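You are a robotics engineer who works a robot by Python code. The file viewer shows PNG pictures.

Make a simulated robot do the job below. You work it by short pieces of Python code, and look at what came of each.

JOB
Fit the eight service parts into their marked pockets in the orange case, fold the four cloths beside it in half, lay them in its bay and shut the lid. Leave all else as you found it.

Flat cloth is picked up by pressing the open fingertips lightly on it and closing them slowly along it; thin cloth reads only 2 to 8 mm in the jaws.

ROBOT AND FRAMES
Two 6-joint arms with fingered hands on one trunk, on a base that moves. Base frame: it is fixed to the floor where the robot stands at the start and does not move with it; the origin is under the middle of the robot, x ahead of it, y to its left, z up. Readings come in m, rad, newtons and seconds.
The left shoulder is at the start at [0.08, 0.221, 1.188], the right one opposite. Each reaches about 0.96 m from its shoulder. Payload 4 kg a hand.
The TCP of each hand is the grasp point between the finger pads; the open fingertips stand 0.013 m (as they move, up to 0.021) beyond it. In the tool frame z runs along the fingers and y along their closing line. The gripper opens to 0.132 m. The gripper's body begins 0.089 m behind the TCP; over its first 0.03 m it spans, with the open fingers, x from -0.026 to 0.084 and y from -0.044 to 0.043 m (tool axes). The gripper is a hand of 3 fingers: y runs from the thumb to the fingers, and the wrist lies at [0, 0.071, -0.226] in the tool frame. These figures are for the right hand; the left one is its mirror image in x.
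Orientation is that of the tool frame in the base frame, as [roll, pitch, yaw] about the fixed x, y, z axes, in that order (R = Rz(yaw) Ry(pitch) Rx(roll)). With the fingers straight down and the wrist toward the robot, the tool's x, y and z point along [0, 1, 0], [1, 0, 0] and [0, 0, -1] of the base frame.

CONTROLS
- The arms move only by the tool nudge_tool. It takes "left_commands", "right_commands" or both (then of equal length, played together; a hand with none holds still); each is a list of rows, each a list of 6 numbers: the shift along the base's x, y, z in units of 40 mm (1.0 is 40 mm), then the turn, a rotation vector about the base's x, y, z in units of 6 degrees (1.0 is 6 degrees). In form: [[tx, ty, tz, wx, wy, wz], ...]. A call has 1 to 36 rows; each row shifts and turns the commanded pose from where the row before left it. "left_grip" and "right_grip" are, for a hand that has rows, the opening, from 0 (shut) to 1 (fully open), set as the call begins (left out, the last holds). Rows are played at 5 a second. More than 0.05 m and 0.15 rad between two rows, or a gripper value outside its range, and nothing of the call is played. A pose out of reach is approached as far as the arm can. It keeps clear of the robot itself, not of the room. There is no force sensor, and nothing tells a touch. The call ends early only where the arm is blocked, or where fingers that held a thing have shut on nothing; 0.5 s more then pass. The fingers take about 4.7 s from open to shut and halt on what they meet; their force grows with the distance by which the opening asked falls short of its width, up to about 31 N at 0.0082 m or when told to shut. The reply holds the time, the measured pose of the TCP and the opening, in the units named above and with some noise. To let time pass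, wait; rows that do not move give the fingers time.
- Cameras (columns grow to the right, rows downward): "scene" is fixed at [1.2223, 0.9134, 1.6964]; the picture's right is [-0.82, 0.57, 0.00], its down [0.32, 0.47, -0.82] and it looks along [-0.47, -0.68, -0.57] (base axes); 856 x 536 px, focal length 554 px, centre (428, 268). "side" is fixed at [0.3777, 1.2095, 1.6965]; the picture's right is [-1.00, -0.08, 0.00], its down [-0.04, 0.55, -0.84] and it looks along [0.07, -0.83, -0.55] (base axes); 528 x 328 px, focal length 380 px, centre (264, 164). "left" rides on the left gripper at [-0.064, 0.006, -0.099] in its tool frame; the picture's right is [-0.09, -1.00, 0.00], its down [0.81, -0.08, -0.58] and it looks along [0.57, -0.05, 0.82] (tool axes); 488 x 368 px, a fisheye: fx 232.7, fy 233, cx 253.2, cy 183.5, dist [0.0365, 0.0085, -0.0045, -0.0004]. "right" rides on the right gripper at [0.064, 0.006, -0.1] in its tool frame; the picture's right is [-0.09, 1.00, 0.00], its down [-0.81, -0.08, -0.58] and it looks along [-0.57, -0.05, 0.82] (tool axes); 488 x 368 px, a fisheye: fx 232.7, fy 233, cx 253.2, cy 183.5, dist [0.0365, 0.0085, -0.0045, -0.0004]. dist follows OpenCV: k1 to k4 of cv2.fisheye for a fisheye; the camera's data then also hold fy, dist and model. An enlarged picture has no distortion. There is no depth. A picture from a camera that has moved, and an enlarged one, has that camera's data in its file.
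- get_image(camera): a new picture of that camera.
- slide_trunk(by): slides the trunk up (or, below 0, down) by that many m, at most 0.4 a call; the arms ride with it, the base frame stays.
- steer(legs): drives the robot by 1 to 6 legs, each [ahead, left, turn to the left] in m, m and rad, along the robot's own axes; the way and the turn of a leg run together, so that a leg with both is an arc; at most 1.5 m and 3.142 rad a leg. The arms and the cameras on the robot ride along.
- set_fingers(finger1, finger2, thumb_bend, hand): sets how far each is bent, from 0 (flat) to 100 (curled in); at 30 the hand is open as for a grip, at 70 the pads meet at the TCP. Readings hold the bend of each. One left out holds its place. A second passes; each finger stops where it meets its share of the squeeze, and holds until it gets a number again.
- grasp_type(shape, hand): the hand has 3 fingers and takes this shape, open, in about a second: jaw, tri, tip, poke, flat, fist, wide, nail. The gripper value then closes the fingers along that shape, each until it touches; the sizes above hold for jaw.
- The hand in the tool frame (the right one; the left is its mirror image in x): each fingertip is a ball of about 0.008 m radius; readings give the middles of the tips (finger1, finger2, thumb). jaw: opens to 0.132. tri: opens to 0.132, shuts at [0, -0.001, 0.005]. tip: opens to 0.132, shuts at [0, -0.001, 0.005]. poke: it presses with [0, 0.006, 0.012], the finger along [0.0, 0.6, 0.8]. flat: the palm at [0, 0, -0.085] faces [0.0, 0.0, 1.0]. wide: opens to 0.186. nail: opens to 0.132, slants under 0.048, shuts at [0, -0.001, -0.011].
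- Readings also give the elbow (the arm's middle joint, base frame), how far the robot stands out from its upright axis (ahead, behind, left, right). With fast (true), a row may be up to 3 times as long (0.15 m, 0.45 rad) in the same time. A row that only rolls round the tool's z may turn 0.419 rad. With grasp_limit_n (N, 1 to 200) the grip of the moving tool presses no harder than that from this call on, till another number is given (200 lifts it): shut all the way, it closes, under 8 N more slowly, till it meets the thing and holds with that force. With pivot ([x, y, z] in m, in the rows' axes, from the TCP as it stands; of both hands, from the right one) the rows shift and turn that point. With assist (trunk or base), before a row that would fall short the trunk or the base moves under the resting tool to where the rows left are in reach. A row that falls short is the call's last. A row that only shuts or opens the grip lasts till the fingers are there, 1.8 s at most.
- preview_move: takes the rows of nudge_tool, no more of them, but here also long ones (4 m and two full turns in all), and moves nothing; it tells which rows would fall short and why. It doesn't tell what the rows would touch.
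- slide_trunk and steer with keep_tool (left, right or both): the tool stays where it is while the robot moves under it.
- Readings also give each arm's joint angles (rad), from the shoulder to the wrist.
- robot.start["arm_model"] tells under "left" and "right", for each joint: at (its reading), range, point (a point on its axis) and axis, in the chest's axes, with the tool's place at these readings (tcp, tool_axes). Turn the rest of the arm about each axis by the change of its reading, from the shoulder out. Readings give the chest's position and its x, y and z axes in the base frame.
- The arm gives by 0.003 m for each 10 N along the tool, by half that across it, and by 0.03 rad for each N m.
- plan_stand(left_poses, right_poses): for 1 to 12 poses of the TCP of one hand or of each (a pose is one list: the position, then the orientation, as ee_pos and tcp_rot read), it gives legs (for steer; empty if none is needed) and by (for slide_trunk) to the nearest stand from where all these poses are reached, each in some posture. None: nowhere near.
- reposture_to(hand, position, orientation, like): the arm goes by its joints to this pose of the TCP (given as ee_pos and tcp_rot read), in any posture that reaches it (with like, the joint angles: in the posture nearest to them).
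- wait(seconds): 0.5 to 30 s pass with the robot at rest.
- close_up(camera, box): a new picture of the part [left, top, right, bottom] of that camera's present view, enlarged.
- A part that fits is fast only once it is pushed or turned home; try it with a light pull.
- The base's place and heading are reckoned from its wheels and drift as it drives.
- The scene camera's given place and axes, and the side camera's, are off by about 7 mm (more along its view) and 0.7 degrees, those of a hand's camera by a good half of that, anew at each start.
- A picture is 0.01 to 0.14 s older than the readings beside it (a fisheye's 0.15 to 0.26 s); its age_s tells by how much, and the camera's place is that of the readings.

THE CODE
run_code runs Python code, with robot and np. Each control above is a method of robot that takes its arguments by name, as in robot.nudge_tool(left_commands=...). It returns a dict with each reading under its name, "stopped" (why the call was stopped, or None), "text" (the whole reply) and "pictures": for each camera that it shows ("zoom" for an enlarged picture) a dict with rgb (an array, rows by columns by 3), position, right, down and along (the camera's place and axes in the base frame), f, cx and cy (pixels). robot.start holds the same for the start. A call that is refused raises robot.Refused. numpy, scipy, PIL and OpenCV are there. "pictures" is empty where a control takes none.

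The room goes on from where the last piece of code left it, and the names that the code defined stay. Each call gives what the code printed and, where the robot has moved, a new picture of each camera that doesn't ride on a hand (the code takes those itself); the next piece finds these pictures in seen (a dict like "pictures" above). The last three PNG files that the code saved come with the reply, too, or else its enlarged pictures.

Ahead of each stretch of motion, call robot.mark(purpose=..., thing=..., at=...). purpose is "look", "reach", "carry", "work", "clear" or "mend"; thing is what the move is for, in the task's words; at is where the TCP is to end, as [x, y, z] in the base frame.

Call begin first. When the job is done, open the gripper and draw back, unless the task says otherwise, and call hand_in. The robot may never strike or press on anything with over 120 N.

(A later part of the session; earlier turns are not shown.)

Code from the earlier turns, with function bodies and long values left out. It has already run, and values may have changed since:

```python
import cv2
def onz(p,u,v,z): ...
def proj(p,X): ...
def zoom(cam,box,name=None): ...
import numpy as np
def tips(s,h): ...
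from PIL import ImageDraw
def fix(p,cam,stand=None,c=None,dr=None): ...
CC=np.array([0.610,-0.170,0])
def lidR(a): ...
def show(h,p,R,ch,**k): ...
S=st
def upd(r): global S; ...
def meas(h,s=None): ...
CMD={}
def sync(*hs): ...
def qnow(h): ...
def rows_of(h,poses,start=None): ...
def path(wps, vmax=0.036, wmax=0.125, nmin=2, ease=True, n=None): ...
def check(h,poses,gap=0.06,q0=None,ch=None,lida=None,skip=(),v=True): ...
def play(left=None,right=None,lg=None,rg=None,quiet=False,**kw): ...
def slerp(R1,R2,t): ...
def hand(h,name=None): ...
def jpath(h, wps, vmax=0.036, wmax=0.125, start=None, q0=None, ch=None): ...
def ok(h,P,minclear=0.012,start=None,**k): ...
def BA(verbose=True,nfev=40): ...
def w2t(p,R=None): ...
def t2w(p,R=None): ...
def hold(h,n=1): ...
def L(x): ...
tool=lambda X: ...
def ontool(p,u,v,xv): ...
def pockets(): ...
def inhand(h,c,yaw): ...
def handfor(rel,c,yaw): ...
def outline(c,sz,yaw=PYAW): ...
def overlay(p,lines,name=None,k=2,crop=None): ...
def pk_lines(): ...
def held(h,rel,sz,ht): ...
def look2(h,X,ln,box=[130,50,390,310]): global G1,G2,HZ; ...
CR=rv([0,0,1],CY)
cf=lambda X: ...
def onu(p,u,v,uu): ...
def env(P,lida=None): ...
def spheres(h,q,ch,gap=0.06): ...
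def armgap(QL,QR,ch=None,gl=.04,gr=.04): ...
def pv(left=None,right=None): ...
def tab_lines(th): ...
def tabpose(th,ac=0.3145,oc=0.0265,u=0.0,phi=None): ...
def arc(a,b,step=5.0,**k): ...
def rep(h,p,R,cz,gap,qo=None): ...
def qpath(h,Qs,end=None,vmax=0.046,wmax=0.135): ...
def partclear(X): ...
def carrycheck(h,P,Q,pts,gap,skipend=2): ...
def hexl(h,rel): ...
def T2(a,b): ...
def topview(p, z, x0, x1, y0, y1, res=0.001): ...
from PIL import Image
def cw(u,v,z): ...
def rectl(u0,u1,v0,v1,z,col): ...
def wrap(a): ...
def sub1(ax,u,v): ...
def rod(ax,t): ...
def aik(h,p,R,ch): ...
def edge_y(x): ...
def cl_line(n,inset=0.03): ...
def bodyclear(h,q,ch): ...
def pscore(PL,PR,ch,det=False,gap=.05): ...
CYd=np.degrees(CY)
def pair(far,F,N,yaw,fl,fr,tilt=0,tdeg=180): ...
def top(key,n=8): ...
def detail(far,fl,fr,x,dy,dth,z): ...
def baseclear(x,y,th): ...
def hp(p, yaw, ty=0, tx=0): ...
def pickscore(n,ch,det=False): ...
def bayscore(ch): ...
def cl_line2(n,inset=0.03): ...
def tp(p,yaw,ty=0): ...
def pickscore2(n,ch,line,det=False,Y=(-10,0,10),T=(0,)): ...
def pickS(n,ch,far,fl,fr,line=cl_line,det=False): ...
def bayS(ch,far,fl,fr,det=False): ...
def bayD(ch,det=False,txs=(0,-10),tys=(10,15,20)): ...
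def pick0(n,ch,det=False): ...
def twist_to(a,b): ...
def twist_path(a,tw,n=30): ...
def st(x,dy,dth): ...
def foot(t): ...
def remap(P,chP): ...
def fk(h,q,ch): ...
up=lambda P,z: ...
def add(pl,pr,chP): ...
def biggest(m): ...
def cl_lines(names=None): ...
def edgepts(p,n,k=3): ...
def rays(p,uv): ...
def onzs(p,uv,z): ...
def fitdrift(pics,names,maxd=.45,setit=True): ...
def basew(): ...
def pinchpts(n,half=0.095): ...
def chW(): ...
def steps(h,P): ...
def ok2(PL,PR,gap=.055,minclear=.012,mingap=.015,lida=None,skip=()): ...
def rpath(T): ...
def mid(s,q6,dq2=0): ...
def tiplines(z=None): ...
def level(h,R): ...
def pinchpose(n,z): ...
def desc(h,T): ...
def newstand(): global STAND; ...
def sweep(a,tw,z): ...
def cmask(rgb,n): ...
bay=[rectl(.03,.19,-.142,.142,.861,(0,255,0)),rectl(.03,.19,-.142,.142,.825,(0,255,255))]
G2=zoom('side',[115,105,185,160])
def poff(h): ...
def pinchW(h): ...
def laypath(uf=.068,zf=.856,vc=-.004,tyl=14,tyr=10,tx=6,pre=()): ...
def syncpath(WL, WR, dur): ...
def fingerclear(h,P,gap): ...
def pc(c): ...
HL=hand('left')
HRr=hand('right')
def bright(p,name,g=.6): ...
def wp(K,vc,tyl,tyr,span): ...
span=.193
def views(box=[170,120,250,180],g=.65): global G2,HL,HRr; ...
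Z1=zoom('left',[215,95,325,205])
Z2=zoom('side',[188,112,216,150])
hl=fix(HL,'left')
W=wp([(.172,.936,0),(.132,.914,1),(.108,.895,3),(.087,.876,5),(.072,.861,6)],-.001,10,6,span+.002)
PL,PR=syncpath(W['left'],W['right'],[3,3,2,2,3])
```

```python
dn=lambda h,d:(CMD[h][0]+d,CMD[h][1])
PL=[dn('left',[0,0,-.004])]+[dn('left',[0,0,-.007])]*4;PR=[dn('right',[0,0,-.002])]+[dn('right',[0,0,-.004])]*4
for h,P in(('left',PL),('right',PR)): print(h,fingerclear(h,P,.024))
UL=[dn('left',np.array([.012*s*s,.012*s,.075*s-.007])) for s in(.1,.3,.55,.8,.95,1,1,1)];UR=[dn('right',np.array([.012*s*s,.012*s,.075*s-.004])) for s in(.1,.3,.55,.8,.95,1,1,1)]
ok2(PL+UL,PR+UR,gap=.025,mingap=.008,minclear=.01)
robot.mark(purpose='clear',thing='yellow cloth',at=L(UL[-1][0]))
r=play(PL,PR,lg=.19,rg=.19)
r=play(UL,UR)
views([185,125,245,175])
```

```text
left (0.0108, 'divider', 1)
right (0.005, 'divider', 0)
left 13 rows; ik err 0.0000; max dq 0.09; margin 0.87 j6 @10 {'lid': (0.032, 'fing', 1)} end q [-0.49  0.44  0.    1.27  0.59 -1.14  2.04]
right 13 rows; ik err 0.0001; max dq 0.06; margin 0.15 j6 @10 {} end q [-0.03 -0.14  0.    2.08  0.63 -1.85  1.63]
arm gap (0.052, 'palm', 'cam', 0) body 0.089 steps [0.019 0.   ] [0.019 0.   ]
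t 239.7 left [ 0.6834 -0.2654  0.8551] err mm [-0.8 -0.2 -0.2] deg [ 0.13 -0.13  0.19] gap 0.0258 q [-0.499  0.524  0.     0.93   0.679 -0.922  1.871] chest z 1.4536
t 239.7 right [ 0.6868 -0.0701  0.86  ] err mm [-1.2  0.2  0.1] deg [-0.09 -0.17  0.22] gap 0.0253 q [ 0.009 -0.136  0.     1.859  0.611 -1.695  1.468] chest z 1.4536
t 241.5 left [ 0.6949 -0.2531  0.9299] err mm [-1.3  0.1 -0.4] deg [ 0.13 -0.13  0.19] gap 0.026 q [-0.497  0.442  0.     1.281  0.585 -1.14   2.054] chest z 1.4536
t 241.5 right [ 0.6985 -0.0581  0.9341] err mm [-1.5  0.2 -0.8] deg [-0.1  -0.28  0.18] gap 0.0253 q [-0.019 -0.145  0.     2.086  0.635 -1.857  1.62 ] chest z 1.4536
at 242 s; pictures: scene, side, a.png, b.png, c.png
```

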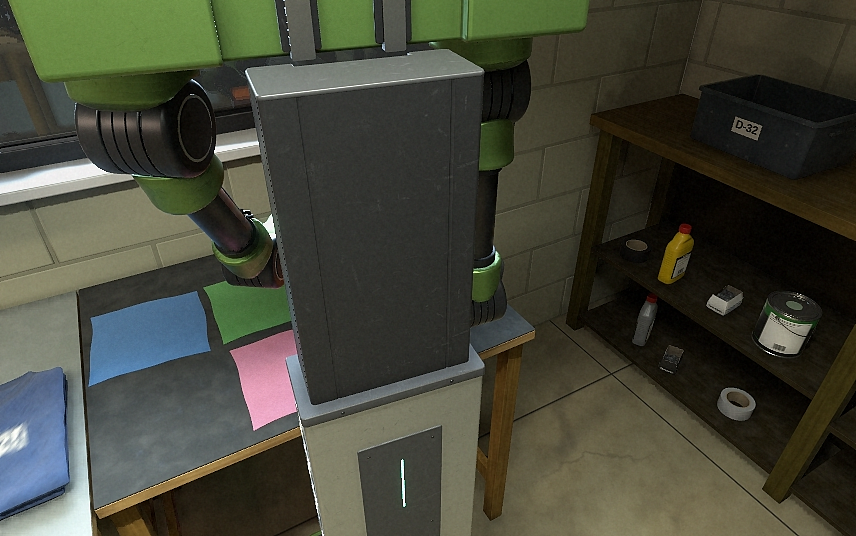

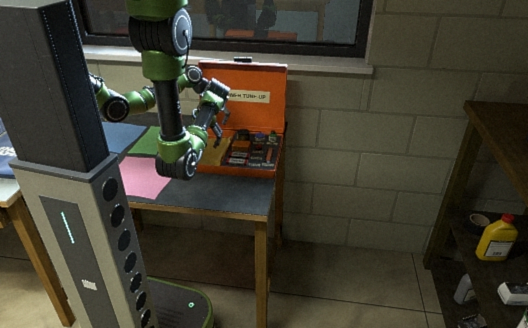

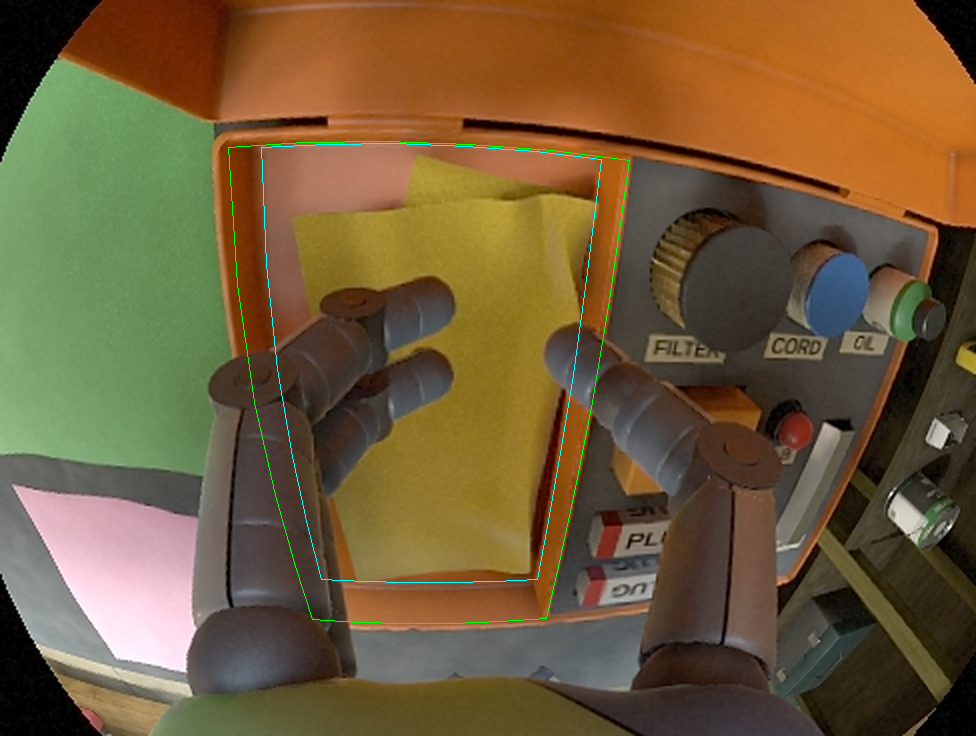

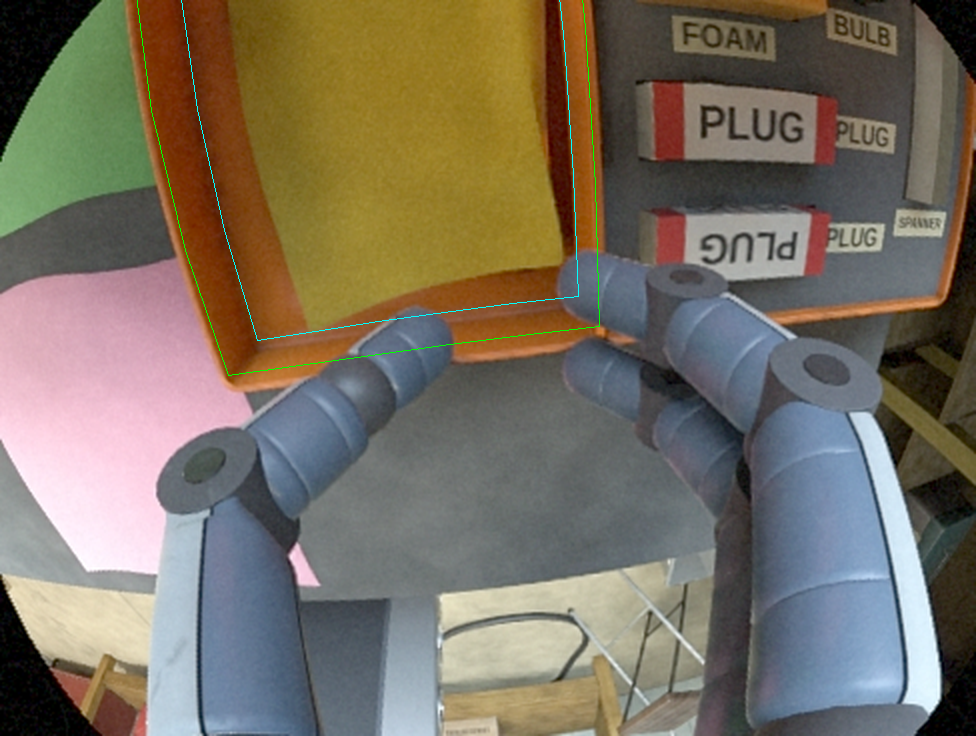

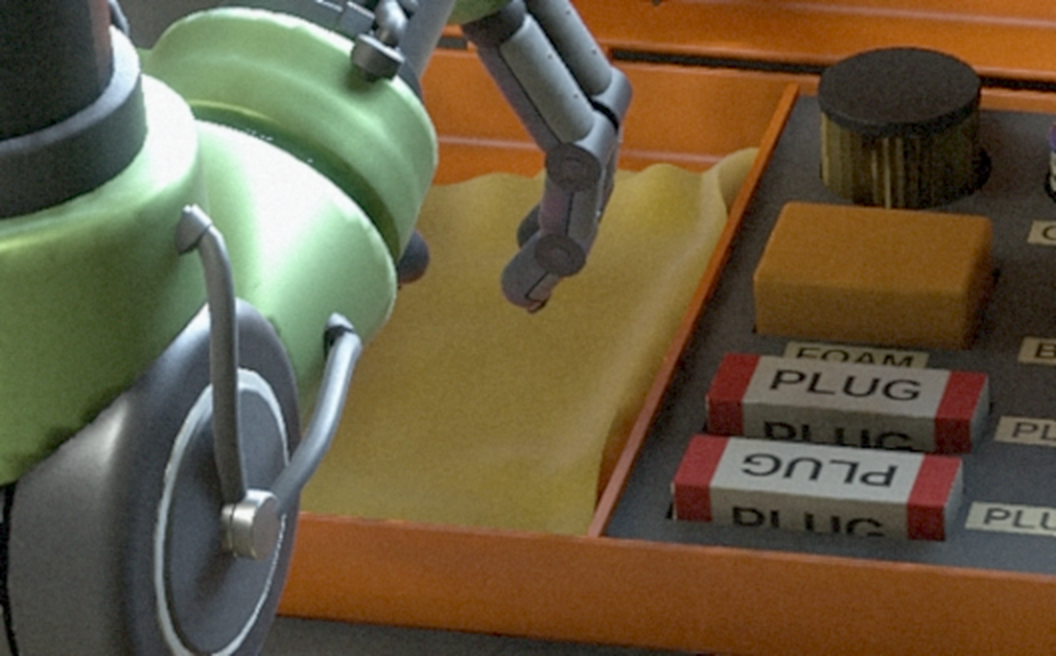

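```python
def bayview(p,z,res=.0005,g=.6):
    us=np.arange(.21,.01,-res);vs=np.arange(-.16,.16,res);U,V=np.meshgrid(us,vs)
    X=CC+np.c_[U.ravel(),V.ravel(),np.zeros(U.size)]@CR.T;X[:,2]=z
    uv=proj(p,X).astype('float32')-.5;im=cv2.remap(p['rgb'],uv[:,0].reshape(U.shape),uv[:,1].reshape(U.shape),cv2.INTER_CUBIC)
    im=Image.fromarray((255*(im/255.)**g).astype('uint8'));d=ImageDraw.Draw(im)
    px=lambda u,v:((.21-u)/res,(v+.16)/res)
    d.line([px(.03,-.142),px(.19,-.142),px(.19,.142),px(.03,.142),px(.03,-.142)],fill=(0,255,255))
    for u in(.05,.1,.15): d.line([px(u,-.16),px(u,-.152)],fill=(255,255,255));d.text(px(u,-.158),'%.2f'%u)
    for v in(-.1,-.05,0,.05,.1): d.line([px(.21,v),px(.2,v)],fill=(255,255,255));d.text(px(.208,v),'%.2f'%v)
    return np.array(im)
def bays(z,name='a.png'):
    a=[bayview(fix(hand(h),h),z) for h in('left','right')]+[bayview(fix(zoom('side',[180,128,245,172]),'side'),z)]
    im=Image.fromarray(np.hstack(a));im.resize((int(im.width*1.4),int(im.height*1.4)),Image.LANCZOS).save(name)
bays(.829)
Z1=zoom('left',[135,60,315,170]);bright(Z1,'b.png')
hl=fix(HL,'left');hr=fix(HRr,'right')
for uv in((293,215),(415,155),(405,206),(540,195),(596,202),(355,575),(530,572)): print(uv,np.round(cf(onz(hl,uv[0]/2,uv[1]/2,.828)),3))
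for uv in((305,323),(562,265)): print(uv,np.round(cf(onz(hr,uv[0]/2,uv[1]/2,.829)),3))
```

```text
(293, 215) [ 0.174 -0.11   0.828]
(415, 155) [ 0.117 -0.137  0.828]
(405, 206) [ 0.121 -0.114  0.828]
(540, 195) [ 0.059 -0.122  0.828]
(596, 202) [ 0.032 -0.121  0.828]
(355, 575) [0.163 0.13  0.828]
(530, 572) [0.038 0.129 0.828]
(305, 323) [0.161 0.135 0.829]
(562, 265) [0.038 0.124 0.829]
at 242 s; pictures: a.png, b.png
```

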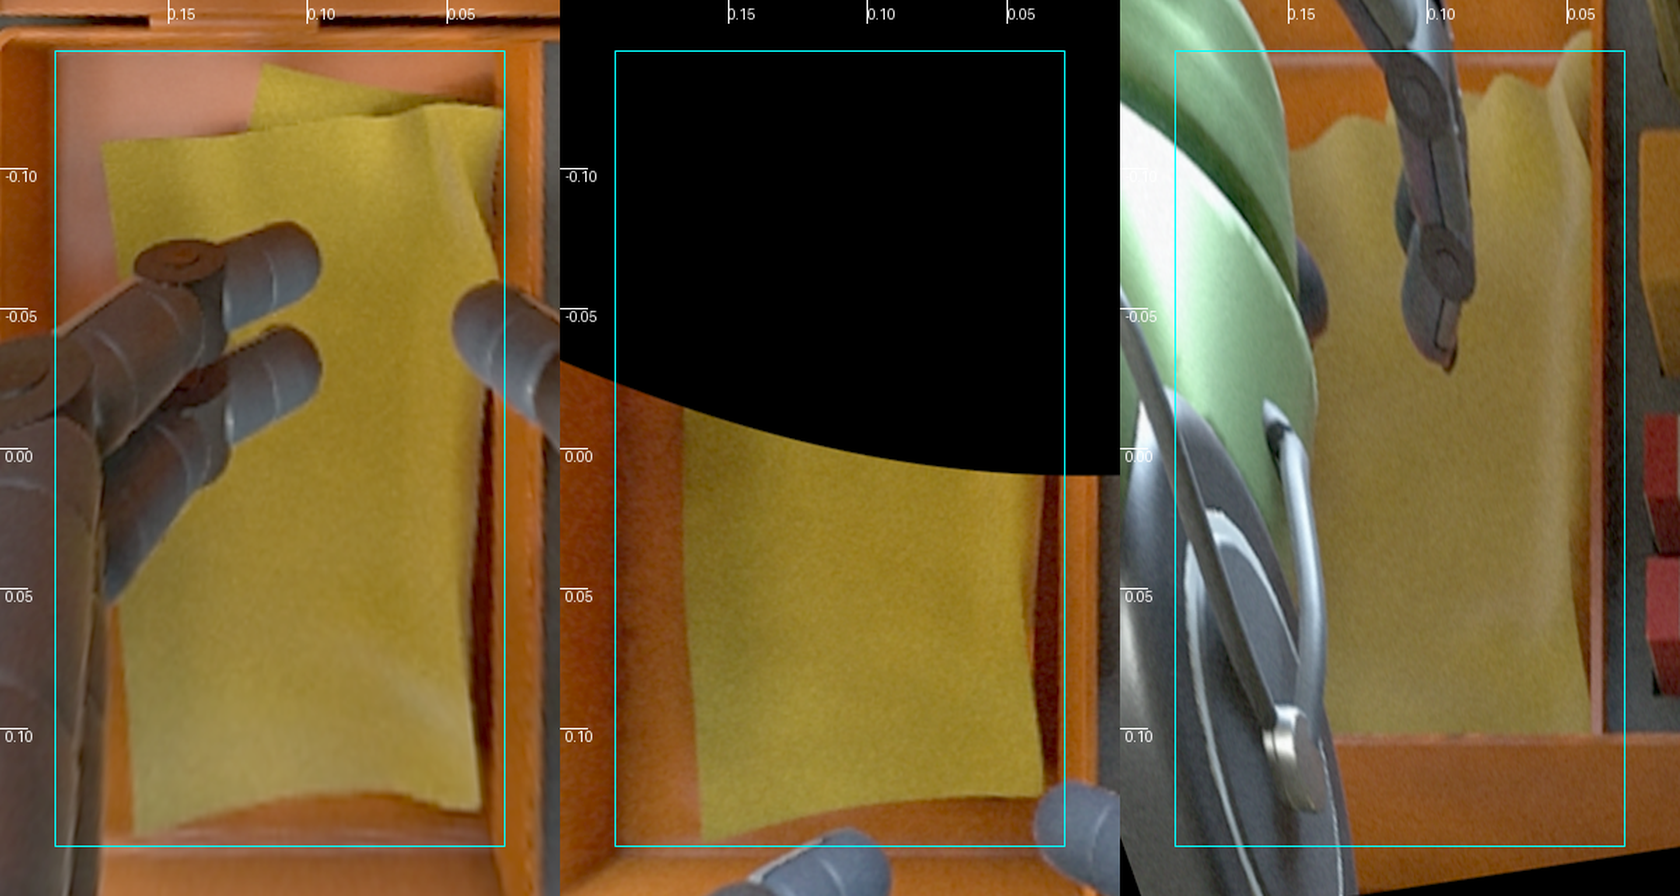

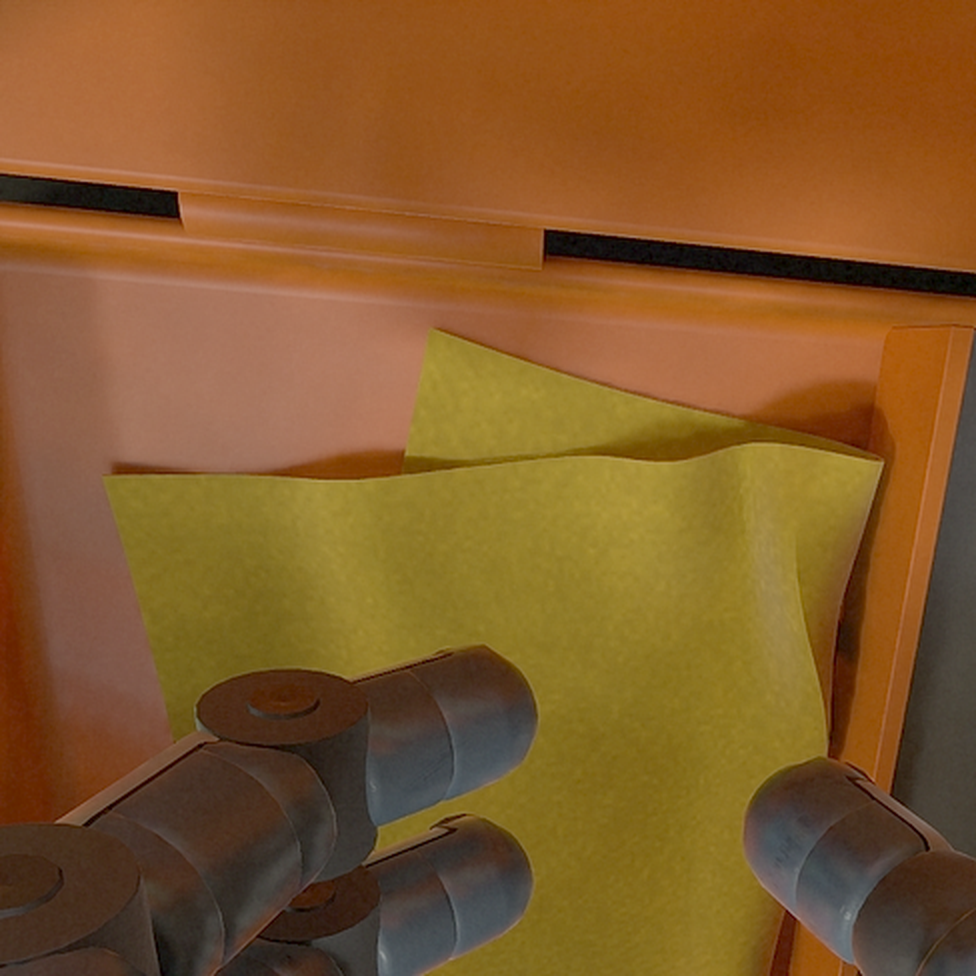

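```python
robot.mark(purpose='mend',thing='yellow cloth',at=L(CMD['left'][0]))
r=upd(robot.grasp_type(shape='poke',hand='left'));print(S['left_fingertips'],S['left_bend'],S['left_finger_gap'],meas('left')[0]-CMD['left'][0])
views([185,100,265,175])
```

```text
[[-0.0128, 0.0131, -0.0204], [0.0121, 0.0124, -0.0211], [0.0005, 0.0241, -0.0137]] [75.0, 75.0, 79.0] 0.0 [-0.0017  0.0001 -0.0002]
at 243 s; pictures: scene, side, a.png, b.png, c.png
```

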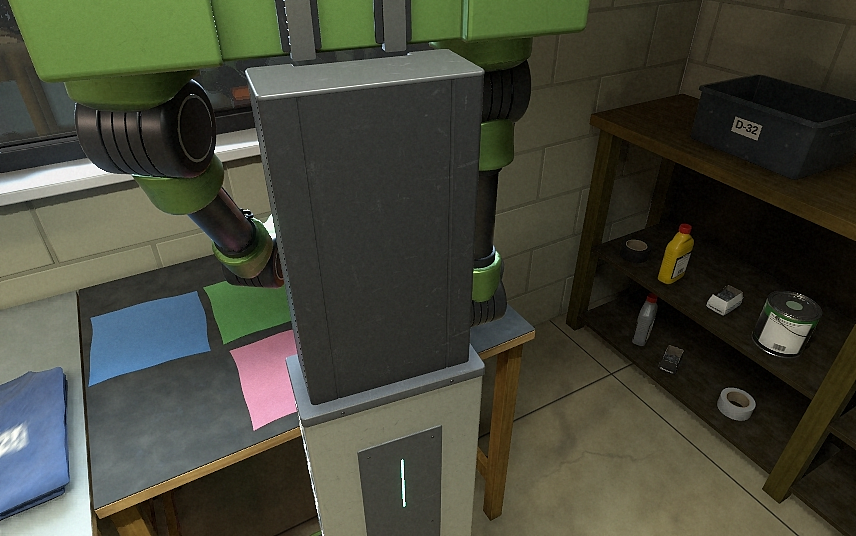

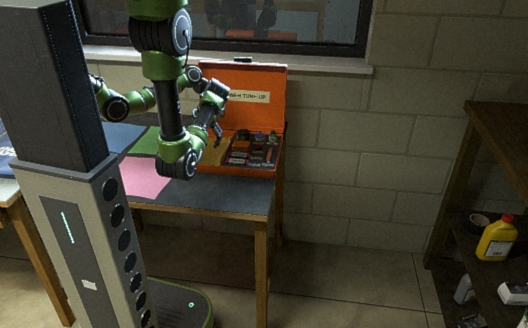

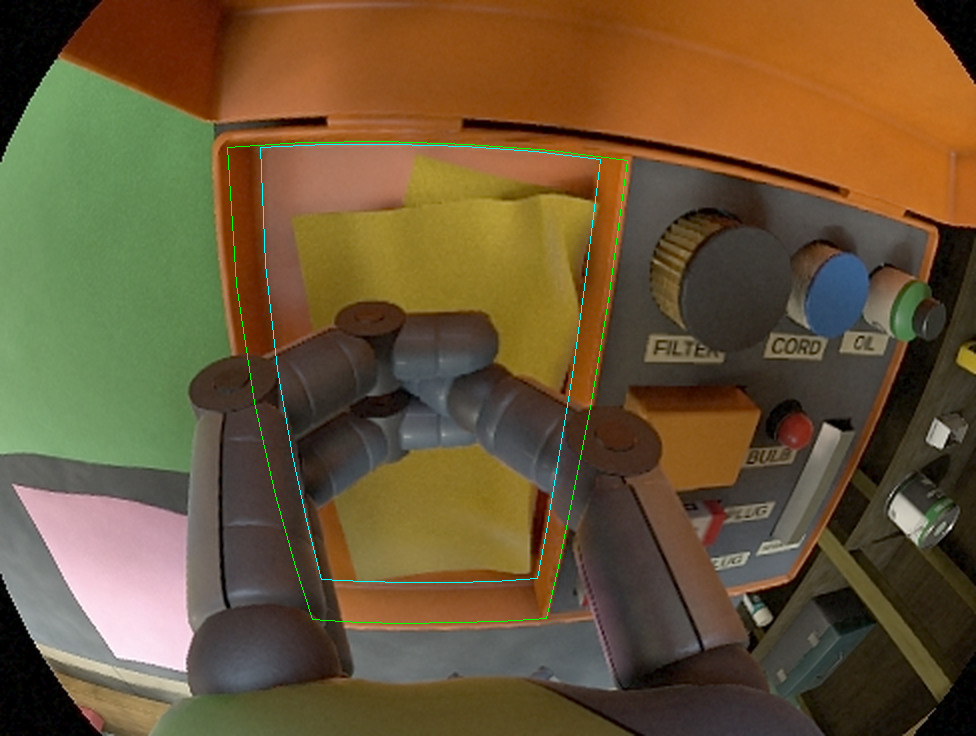

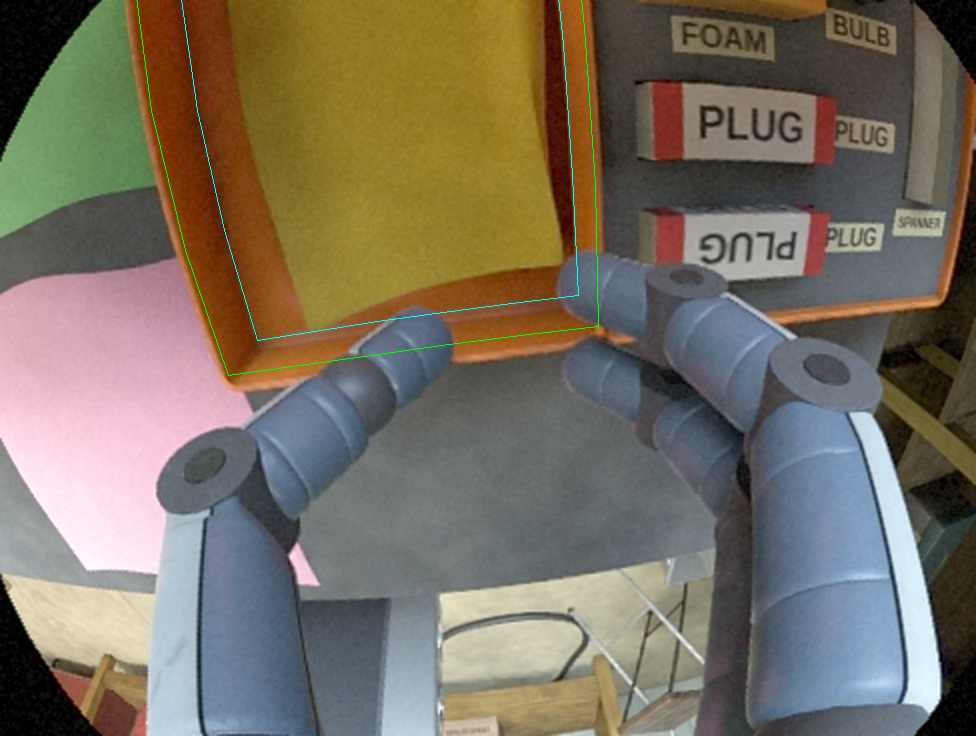

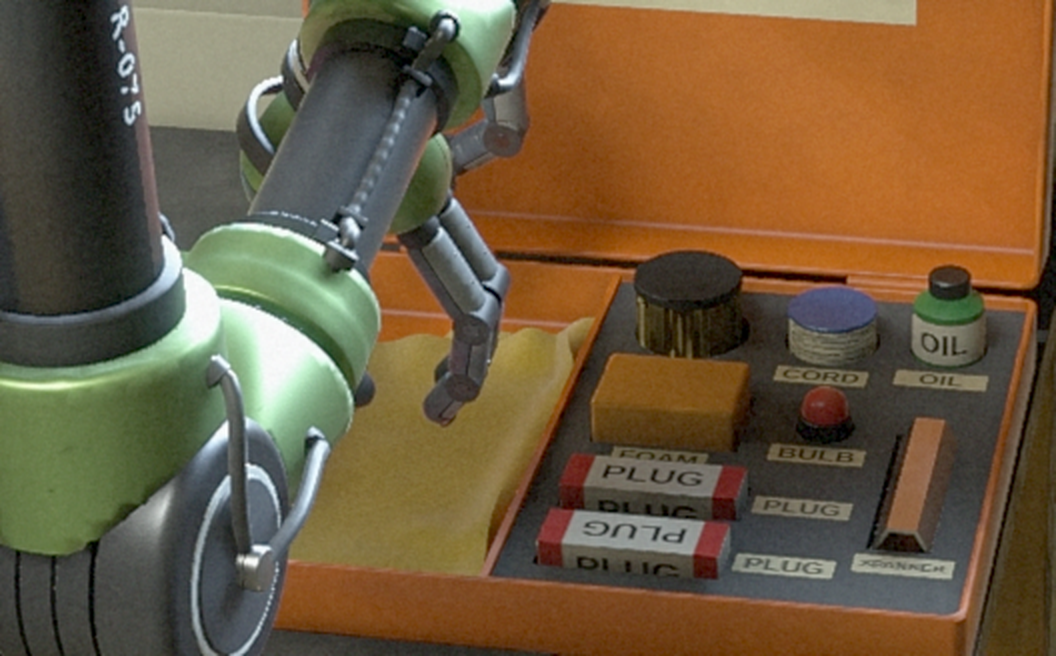

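```python
r=robot.get_image(camera='left');print({k:v for k,v in r.items() if k!='pictures'})
r=upd(robot.wait(seconds=0.5));print(S['left_shape'],S['left_fingertips'],S['left_bend'],S['left_finger_gap'])
bright(hand('left'),'a.png')
```

```text
{'stopped': None, 'text': 'taken', 'taken': ''}
poke [[-0.0121, 0.0145, -0.0232], [0.0119, 0.0127, -0.0231], [0.0001, 0.0252, -0.0155]] [75.0, 75.0, 84.0] 0.0
at 244 s; pictures: scene, side, a.png
```

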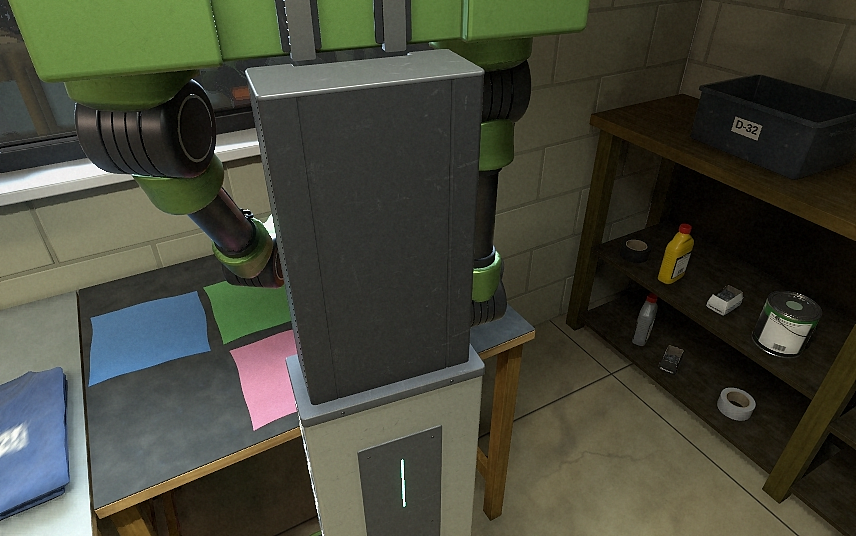

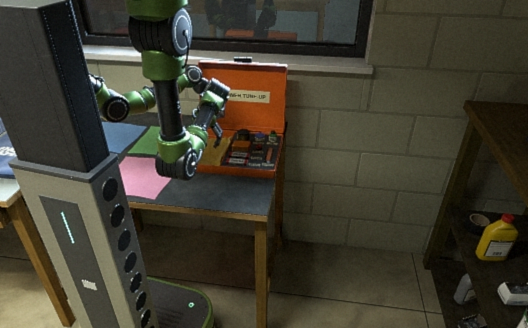

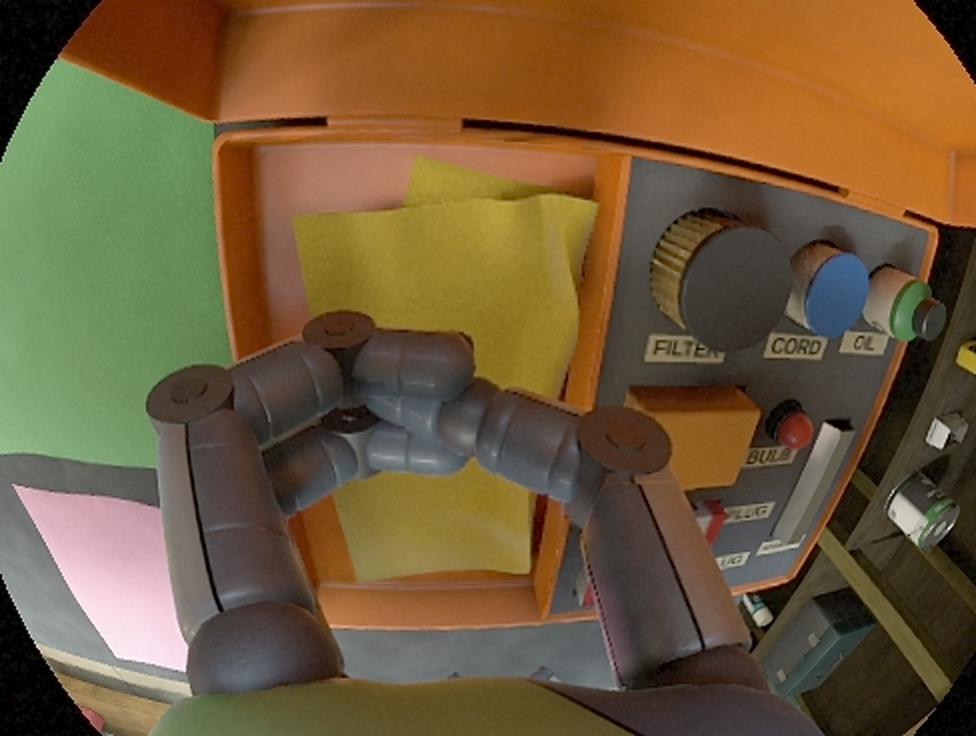

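```python
robot.mark(purpose='mend',thing='yellow cloth',at=L(CMD['left'][0]))
r=upd(robot.set_fingers(thumb_bend=66,hand='left'));print(S['left_shape'],S['left_fingertips'],S['left_bend'],S['left_finger_gap'])
bright(hand('left'),'a.png')
```

```text
fingers [[-0.0118, 0.0141, -0.0242], [0.0119, 0.0126, -0.0244], [0.0002, 0.0255, -0.018]] [75.0, 76.0, 89.0] 0.0021
at 245 s; pictures: scene, side, a.png
```

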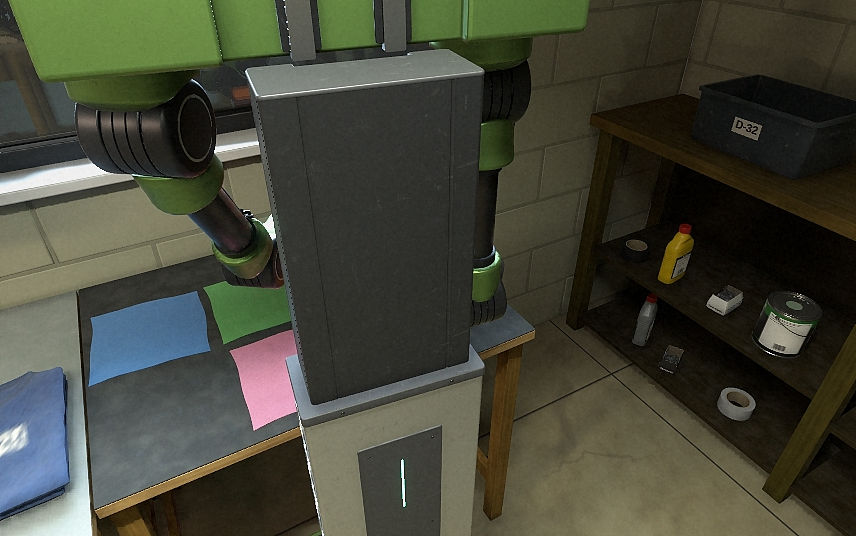

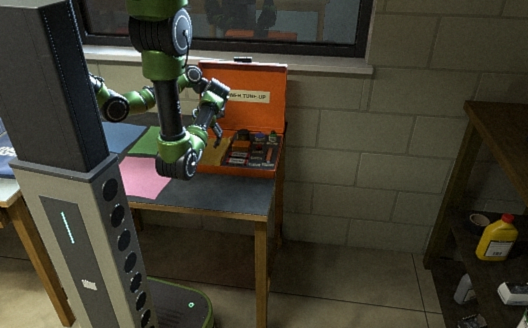

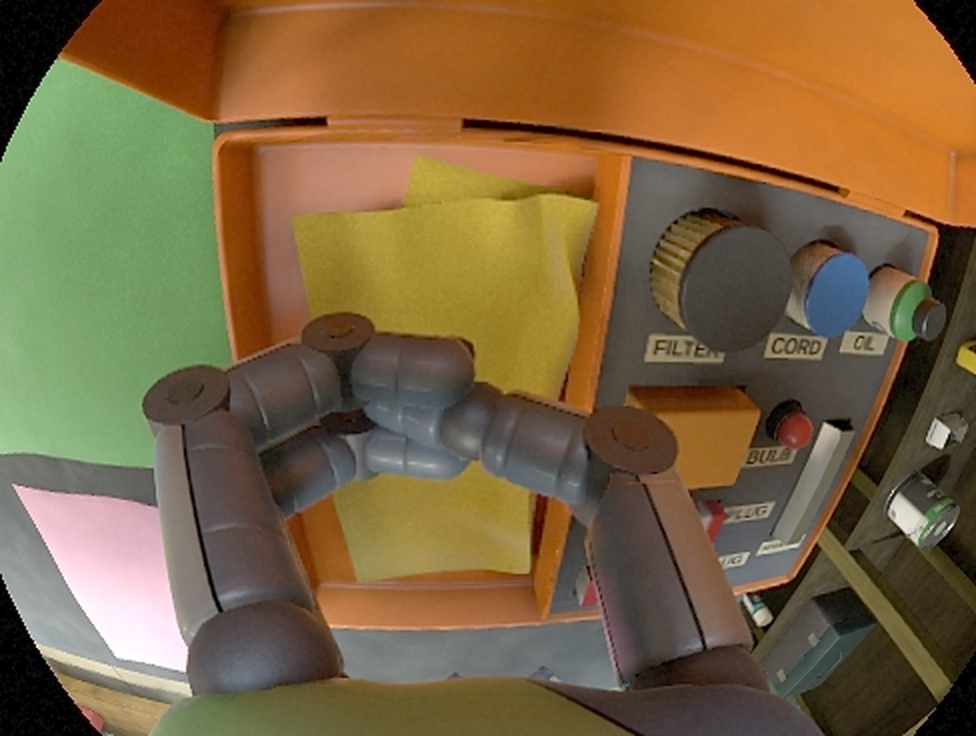

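```python
robot.mark(purpose='mend',thing='yellow cloth',at=L(CMD['left'][0]))
r=upd(robot.grasp_type(shape='jaw',hand='left'));print(S['left_shape'],S['left_fingertips'],S['left_bend'],S['left_finger_gap'])
bright(hand('left'),'a.png')
def thumbpose(u,v,z,ty=26,tx=-8,off=(0,-.075,.004)):
    X,R=hp(cw(u,v,z),CYd,ty,tx);return w2t(X-R@np.array(off),R)
for u in(.107,.16):
    P=[thumbpose(u,-.126,.834)];Q=check('left',P,gap=.132);print(fingerclear('left',P,.132),armgap(Q,[qnow('right')],None,.132,.025),[np.round(cf(t2w(P[0][0]+P[0][1]@t)),3) for t in([.012,.074,.005],[-.012,.074,.005])])
```

```text
jaw [[-0.012, 0.0735, 0.0058], [0.0121, 0.07, 0.0054], [-0.0004, -0.0712, 0.007]] [30.0, 32.0, 12.0] 0.1313
left 1 rows; ik err 0.0000; max dq 0.29; margin 1.06 j7 @0 {'case': (0.042, 'palm', 0), 'lid': (0.015, 'cam', 0)} end q [-0.47  0.32  0.    1.21  0.29 -0.87  1.94]
(0.0081, 'back', 0) (0.078, 'wrist', 'cam', 0) [array([ 0.255, -0.107,  0.846]), array([ 0.255, -0.128,  0.857])]
left 1 rows; ik err 0.0000; max dq 0.23; margin 1.07 j6 @0 {'case': (0.045, 'palm', 0), 'lid': (0.026, 'cam', 0)} end q [-0.37  0.23  0.    1.33  0.35 -0.94  1.84]
(0.0081, 'back', 0) (0.125, 'flange', 'cam', 0) [array([ 0.308, -0.107,  0.846]), array([ 0.308, -0.128,  0.857])]
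at 246 s; pictures: scene, side, a.png
```

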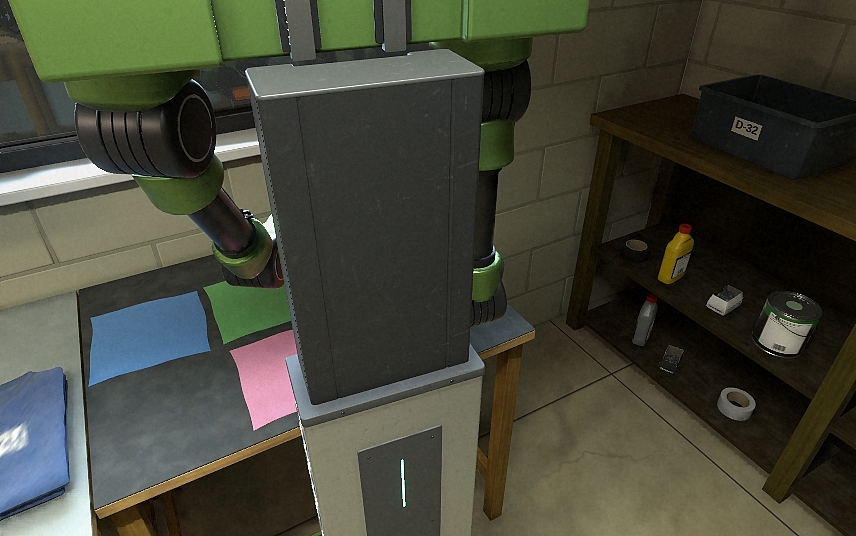

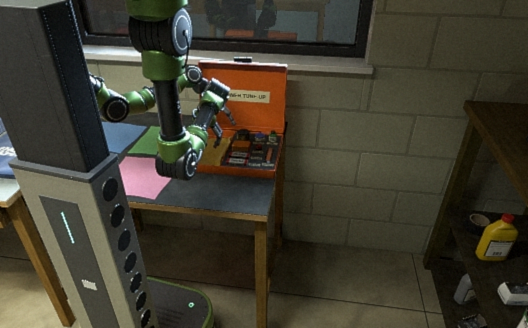

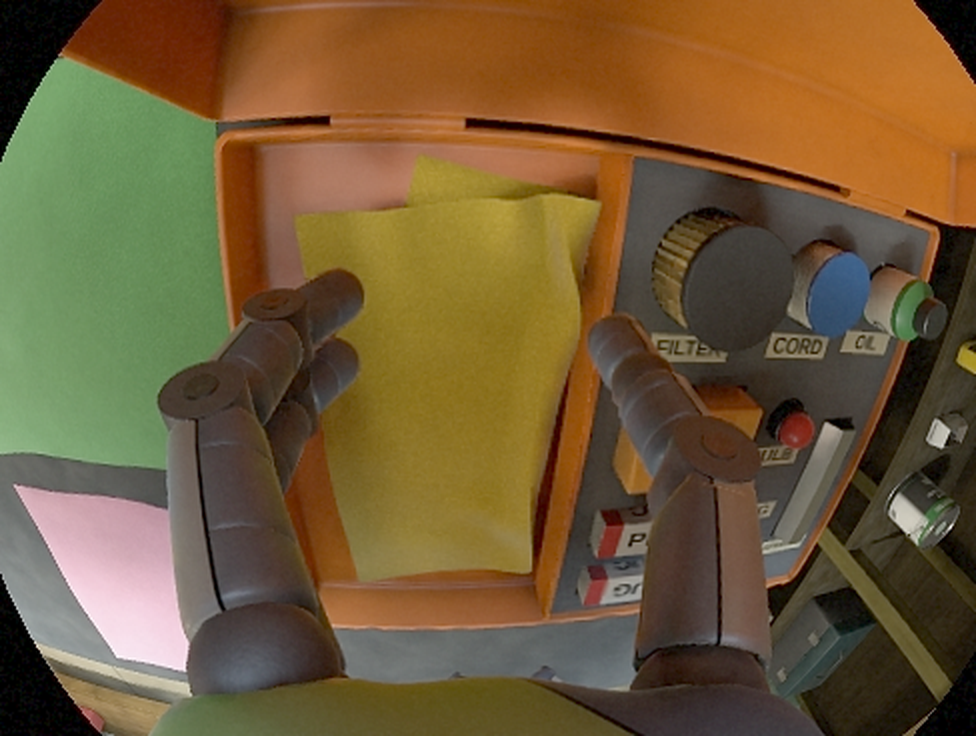

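```python
T1=thumbpose(.107,-.126,.842,28)
PL=path([CMD['left'],thumbpose(.09,-.112,.895,24),thumbpose(.106,-.124,.862,28),T1],vmax=.025)+[T1]*2
ok(h='left',P=PL,minclear=.01,gap=.132);print(fingerclear('left',PL,.132),armgap(check('left',PL,gap=.132,v=False),[qnow('right')],None,.132,.025))
robot.mark(purpose='mend',thing='yellow cloth',at=L(T1[0]))
play(PL);print(S['left_fingertips'],S['left_bend'],np.round(cf(t2w(tips(S,'left')[2])),4))
HL=hand('left');q=fix(HL,'left');q['rgb']=(255*(HL['rgb']/255.)**.6).astype('uint8')
c=t2w(tips(S,'left')[2]);ring=[(np.c_[c[0]+.004*np.cos(np.linspace(0,6.3,9)),c[1]+.004*np.sin(np.linspace(0,6.3,9)),np.full(9,.827)],(255,0,0))]
overlay(q,bay+ring,'a.png')
```

```text
left 10 rows; ik err 0.0000; max dq 0.10; margin 0.86 j6 @1 {'case': (0.048, 'palm', 9), 'lid': (0.019, 'tip', 5)} end q [-0.48  0.3   0.    1.25  0.27 -0.86  1.95]
(0.0081, 'back', 9) (0.056, 'palm', 'cam', 0)
t 248.5 left [ 0.7854 -0.295   0.8543] err mm [-0.7  0.2 -0.4] deg [-0.07  0.06 -0.03] gap 0.132 q [-0.48   0.29   0.     1.264  0.262 -0.866  1.953] chest z 1.4536
[[-0.0122, 0.0739, 0.005], [0.0121, 0.0737, 0.0045], [0.0, -0.0767, 0.0041]] [30.0, 30.0, 28.0] [ 0.1046 -0.126   0.8414]
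at 249 s; pictures: scene, side, a.png
```

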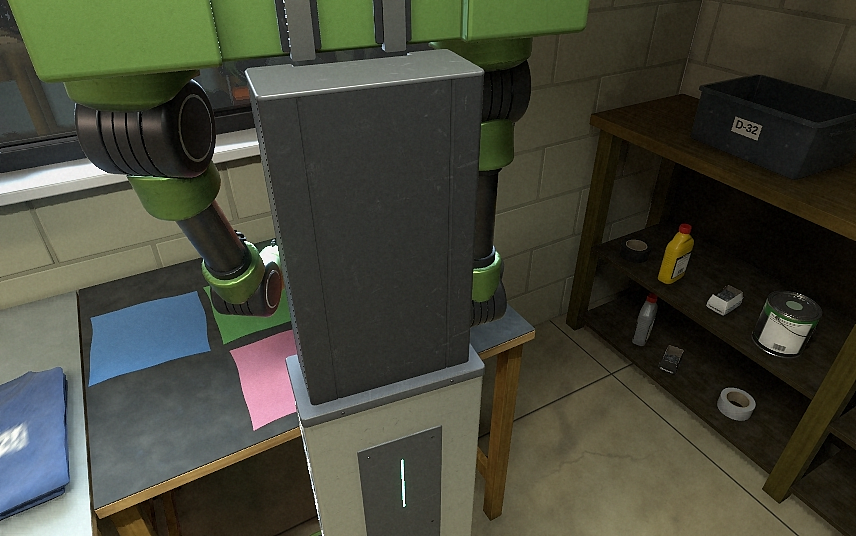

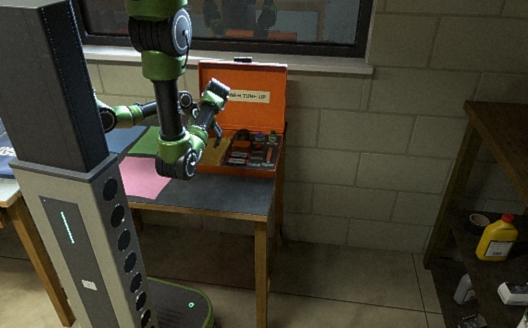

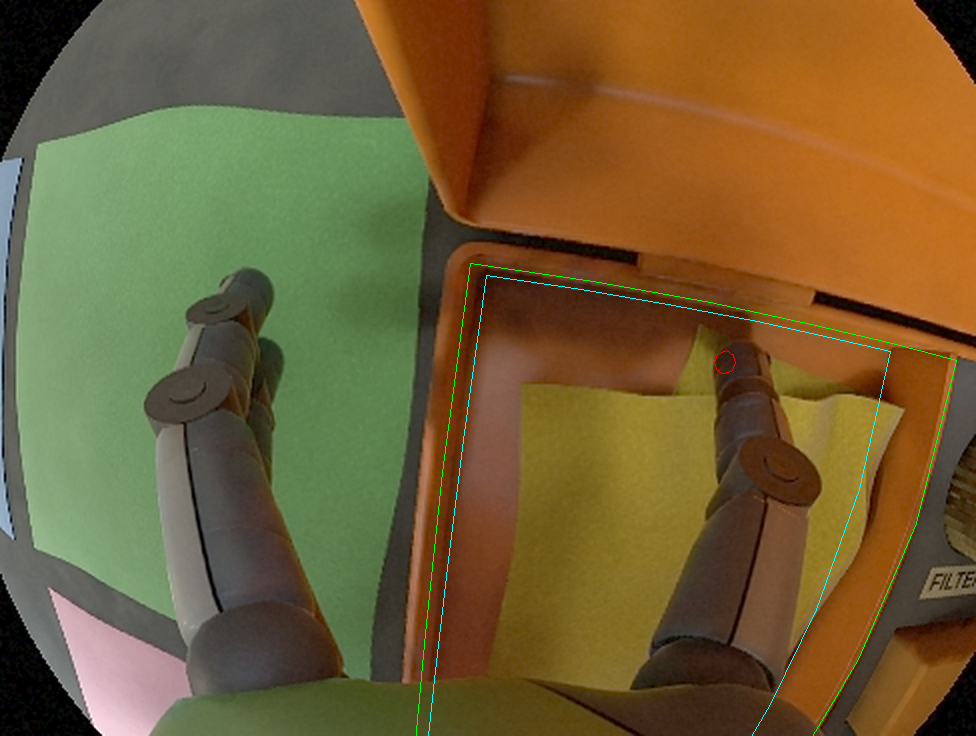

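```python
PL=[thumbpose(.108,-.126,z,28) for z in(.838,.834,.8325,.8325)]
robot.mark(purpose='mend',thing='yellow cloth',at=L(PL[-1][0]))
play(PL);print(S['left_fingertips'],S['left_bend'],np.round(cf(t2w(tips(S,'left')[2])),4))
```

```text
t 249.5 left [ 0.7861 -0.2956  0.846 ] err mm [-1.  -0.3  0.8] deg [-0.05  0.26 -0.02] gap 0.1318 q [-0.476  0.291  0.     1.236  0.272 -0.838  1.939] chest z 1.4536
[[-0.0122, 0.0739, 0.005], [0.0121, 0.0737, 0.0045], [-0.0003, -0.0744, 0.0045]] [30.0, 30.0, 30.0] [ 0.1076 -0.1268  0.8334]
at 250 s; pictures: scene, side
```

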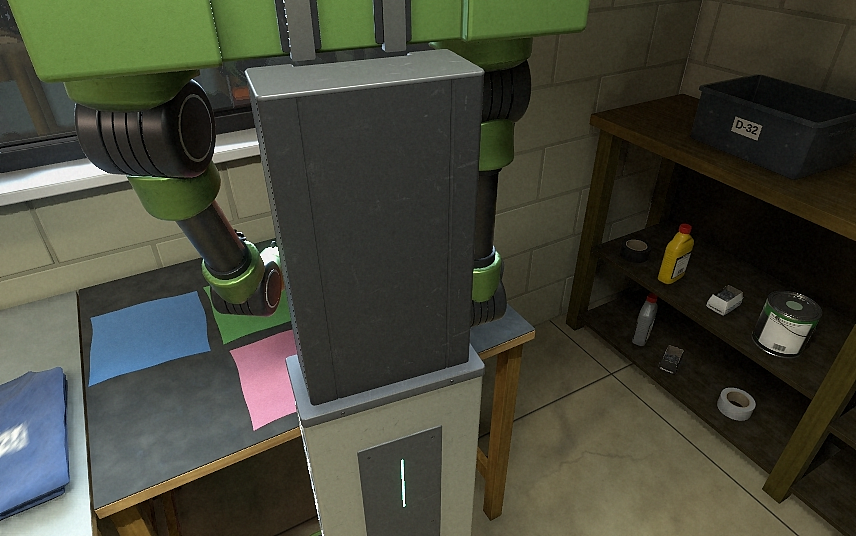

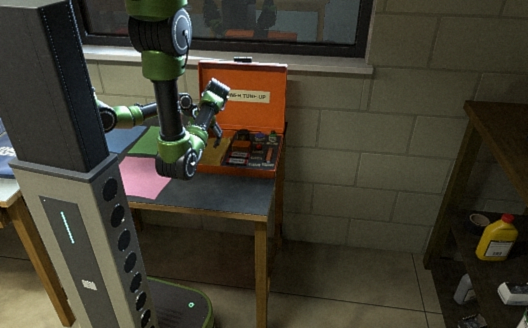

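```python
PL=[thumbpose(.108+.038*s,-.126+.006*s,.8322,28) for s in(.08,.22,.38,.54,.7,.85,.95,1,1,1)]
ok(h='left',P=PL,minclear=.01,gap=.132)
robot.mark(purpose='mend',thing='yellow cloth',at=L(PL[-1][0]))
play(PL);print(S['left_fingertips'],S['left_bend'],np.round(cf(t2w(tips(S,'left')[2])),4))
HL=hand('left');q=fix(HL,'left');q['rgb']=(255*(HL['rgb']/255.)**.6).astype('uint8');overlay(q,bay,'a.png');bays(.829,'b.png')
```

```text
left 10 rows; ik err 0.0001; max dq 0.02; margin 1.07 j7 @0 {'case': (0.038, 'palm', 4), 'lid': (0.02, 'cam', 0)} end q [-0.41  0.22  0.    1.33  0.31 -0.88  1.87]
t 251.6 left [ 0.824  -0.2926  0.8459] err mm [-1.5  0.   1. ] deg [-0.04  0.46 -0.02] gap 0.1318 q [-0.417  0.213  0.     1.342  0.316 -0.883  1.874] chest z 1.4536
[[-0.0122, 0.0739, 0.005], [0.0121, 0.0737, 0.0045], [-0.0003, -0.0744, 0.0045]] [30.0, 30.0, 30.0] [ 0.1451 -0.1206  0.8336]
at 252 s; pictures: scene, side, a.png, b.png
```

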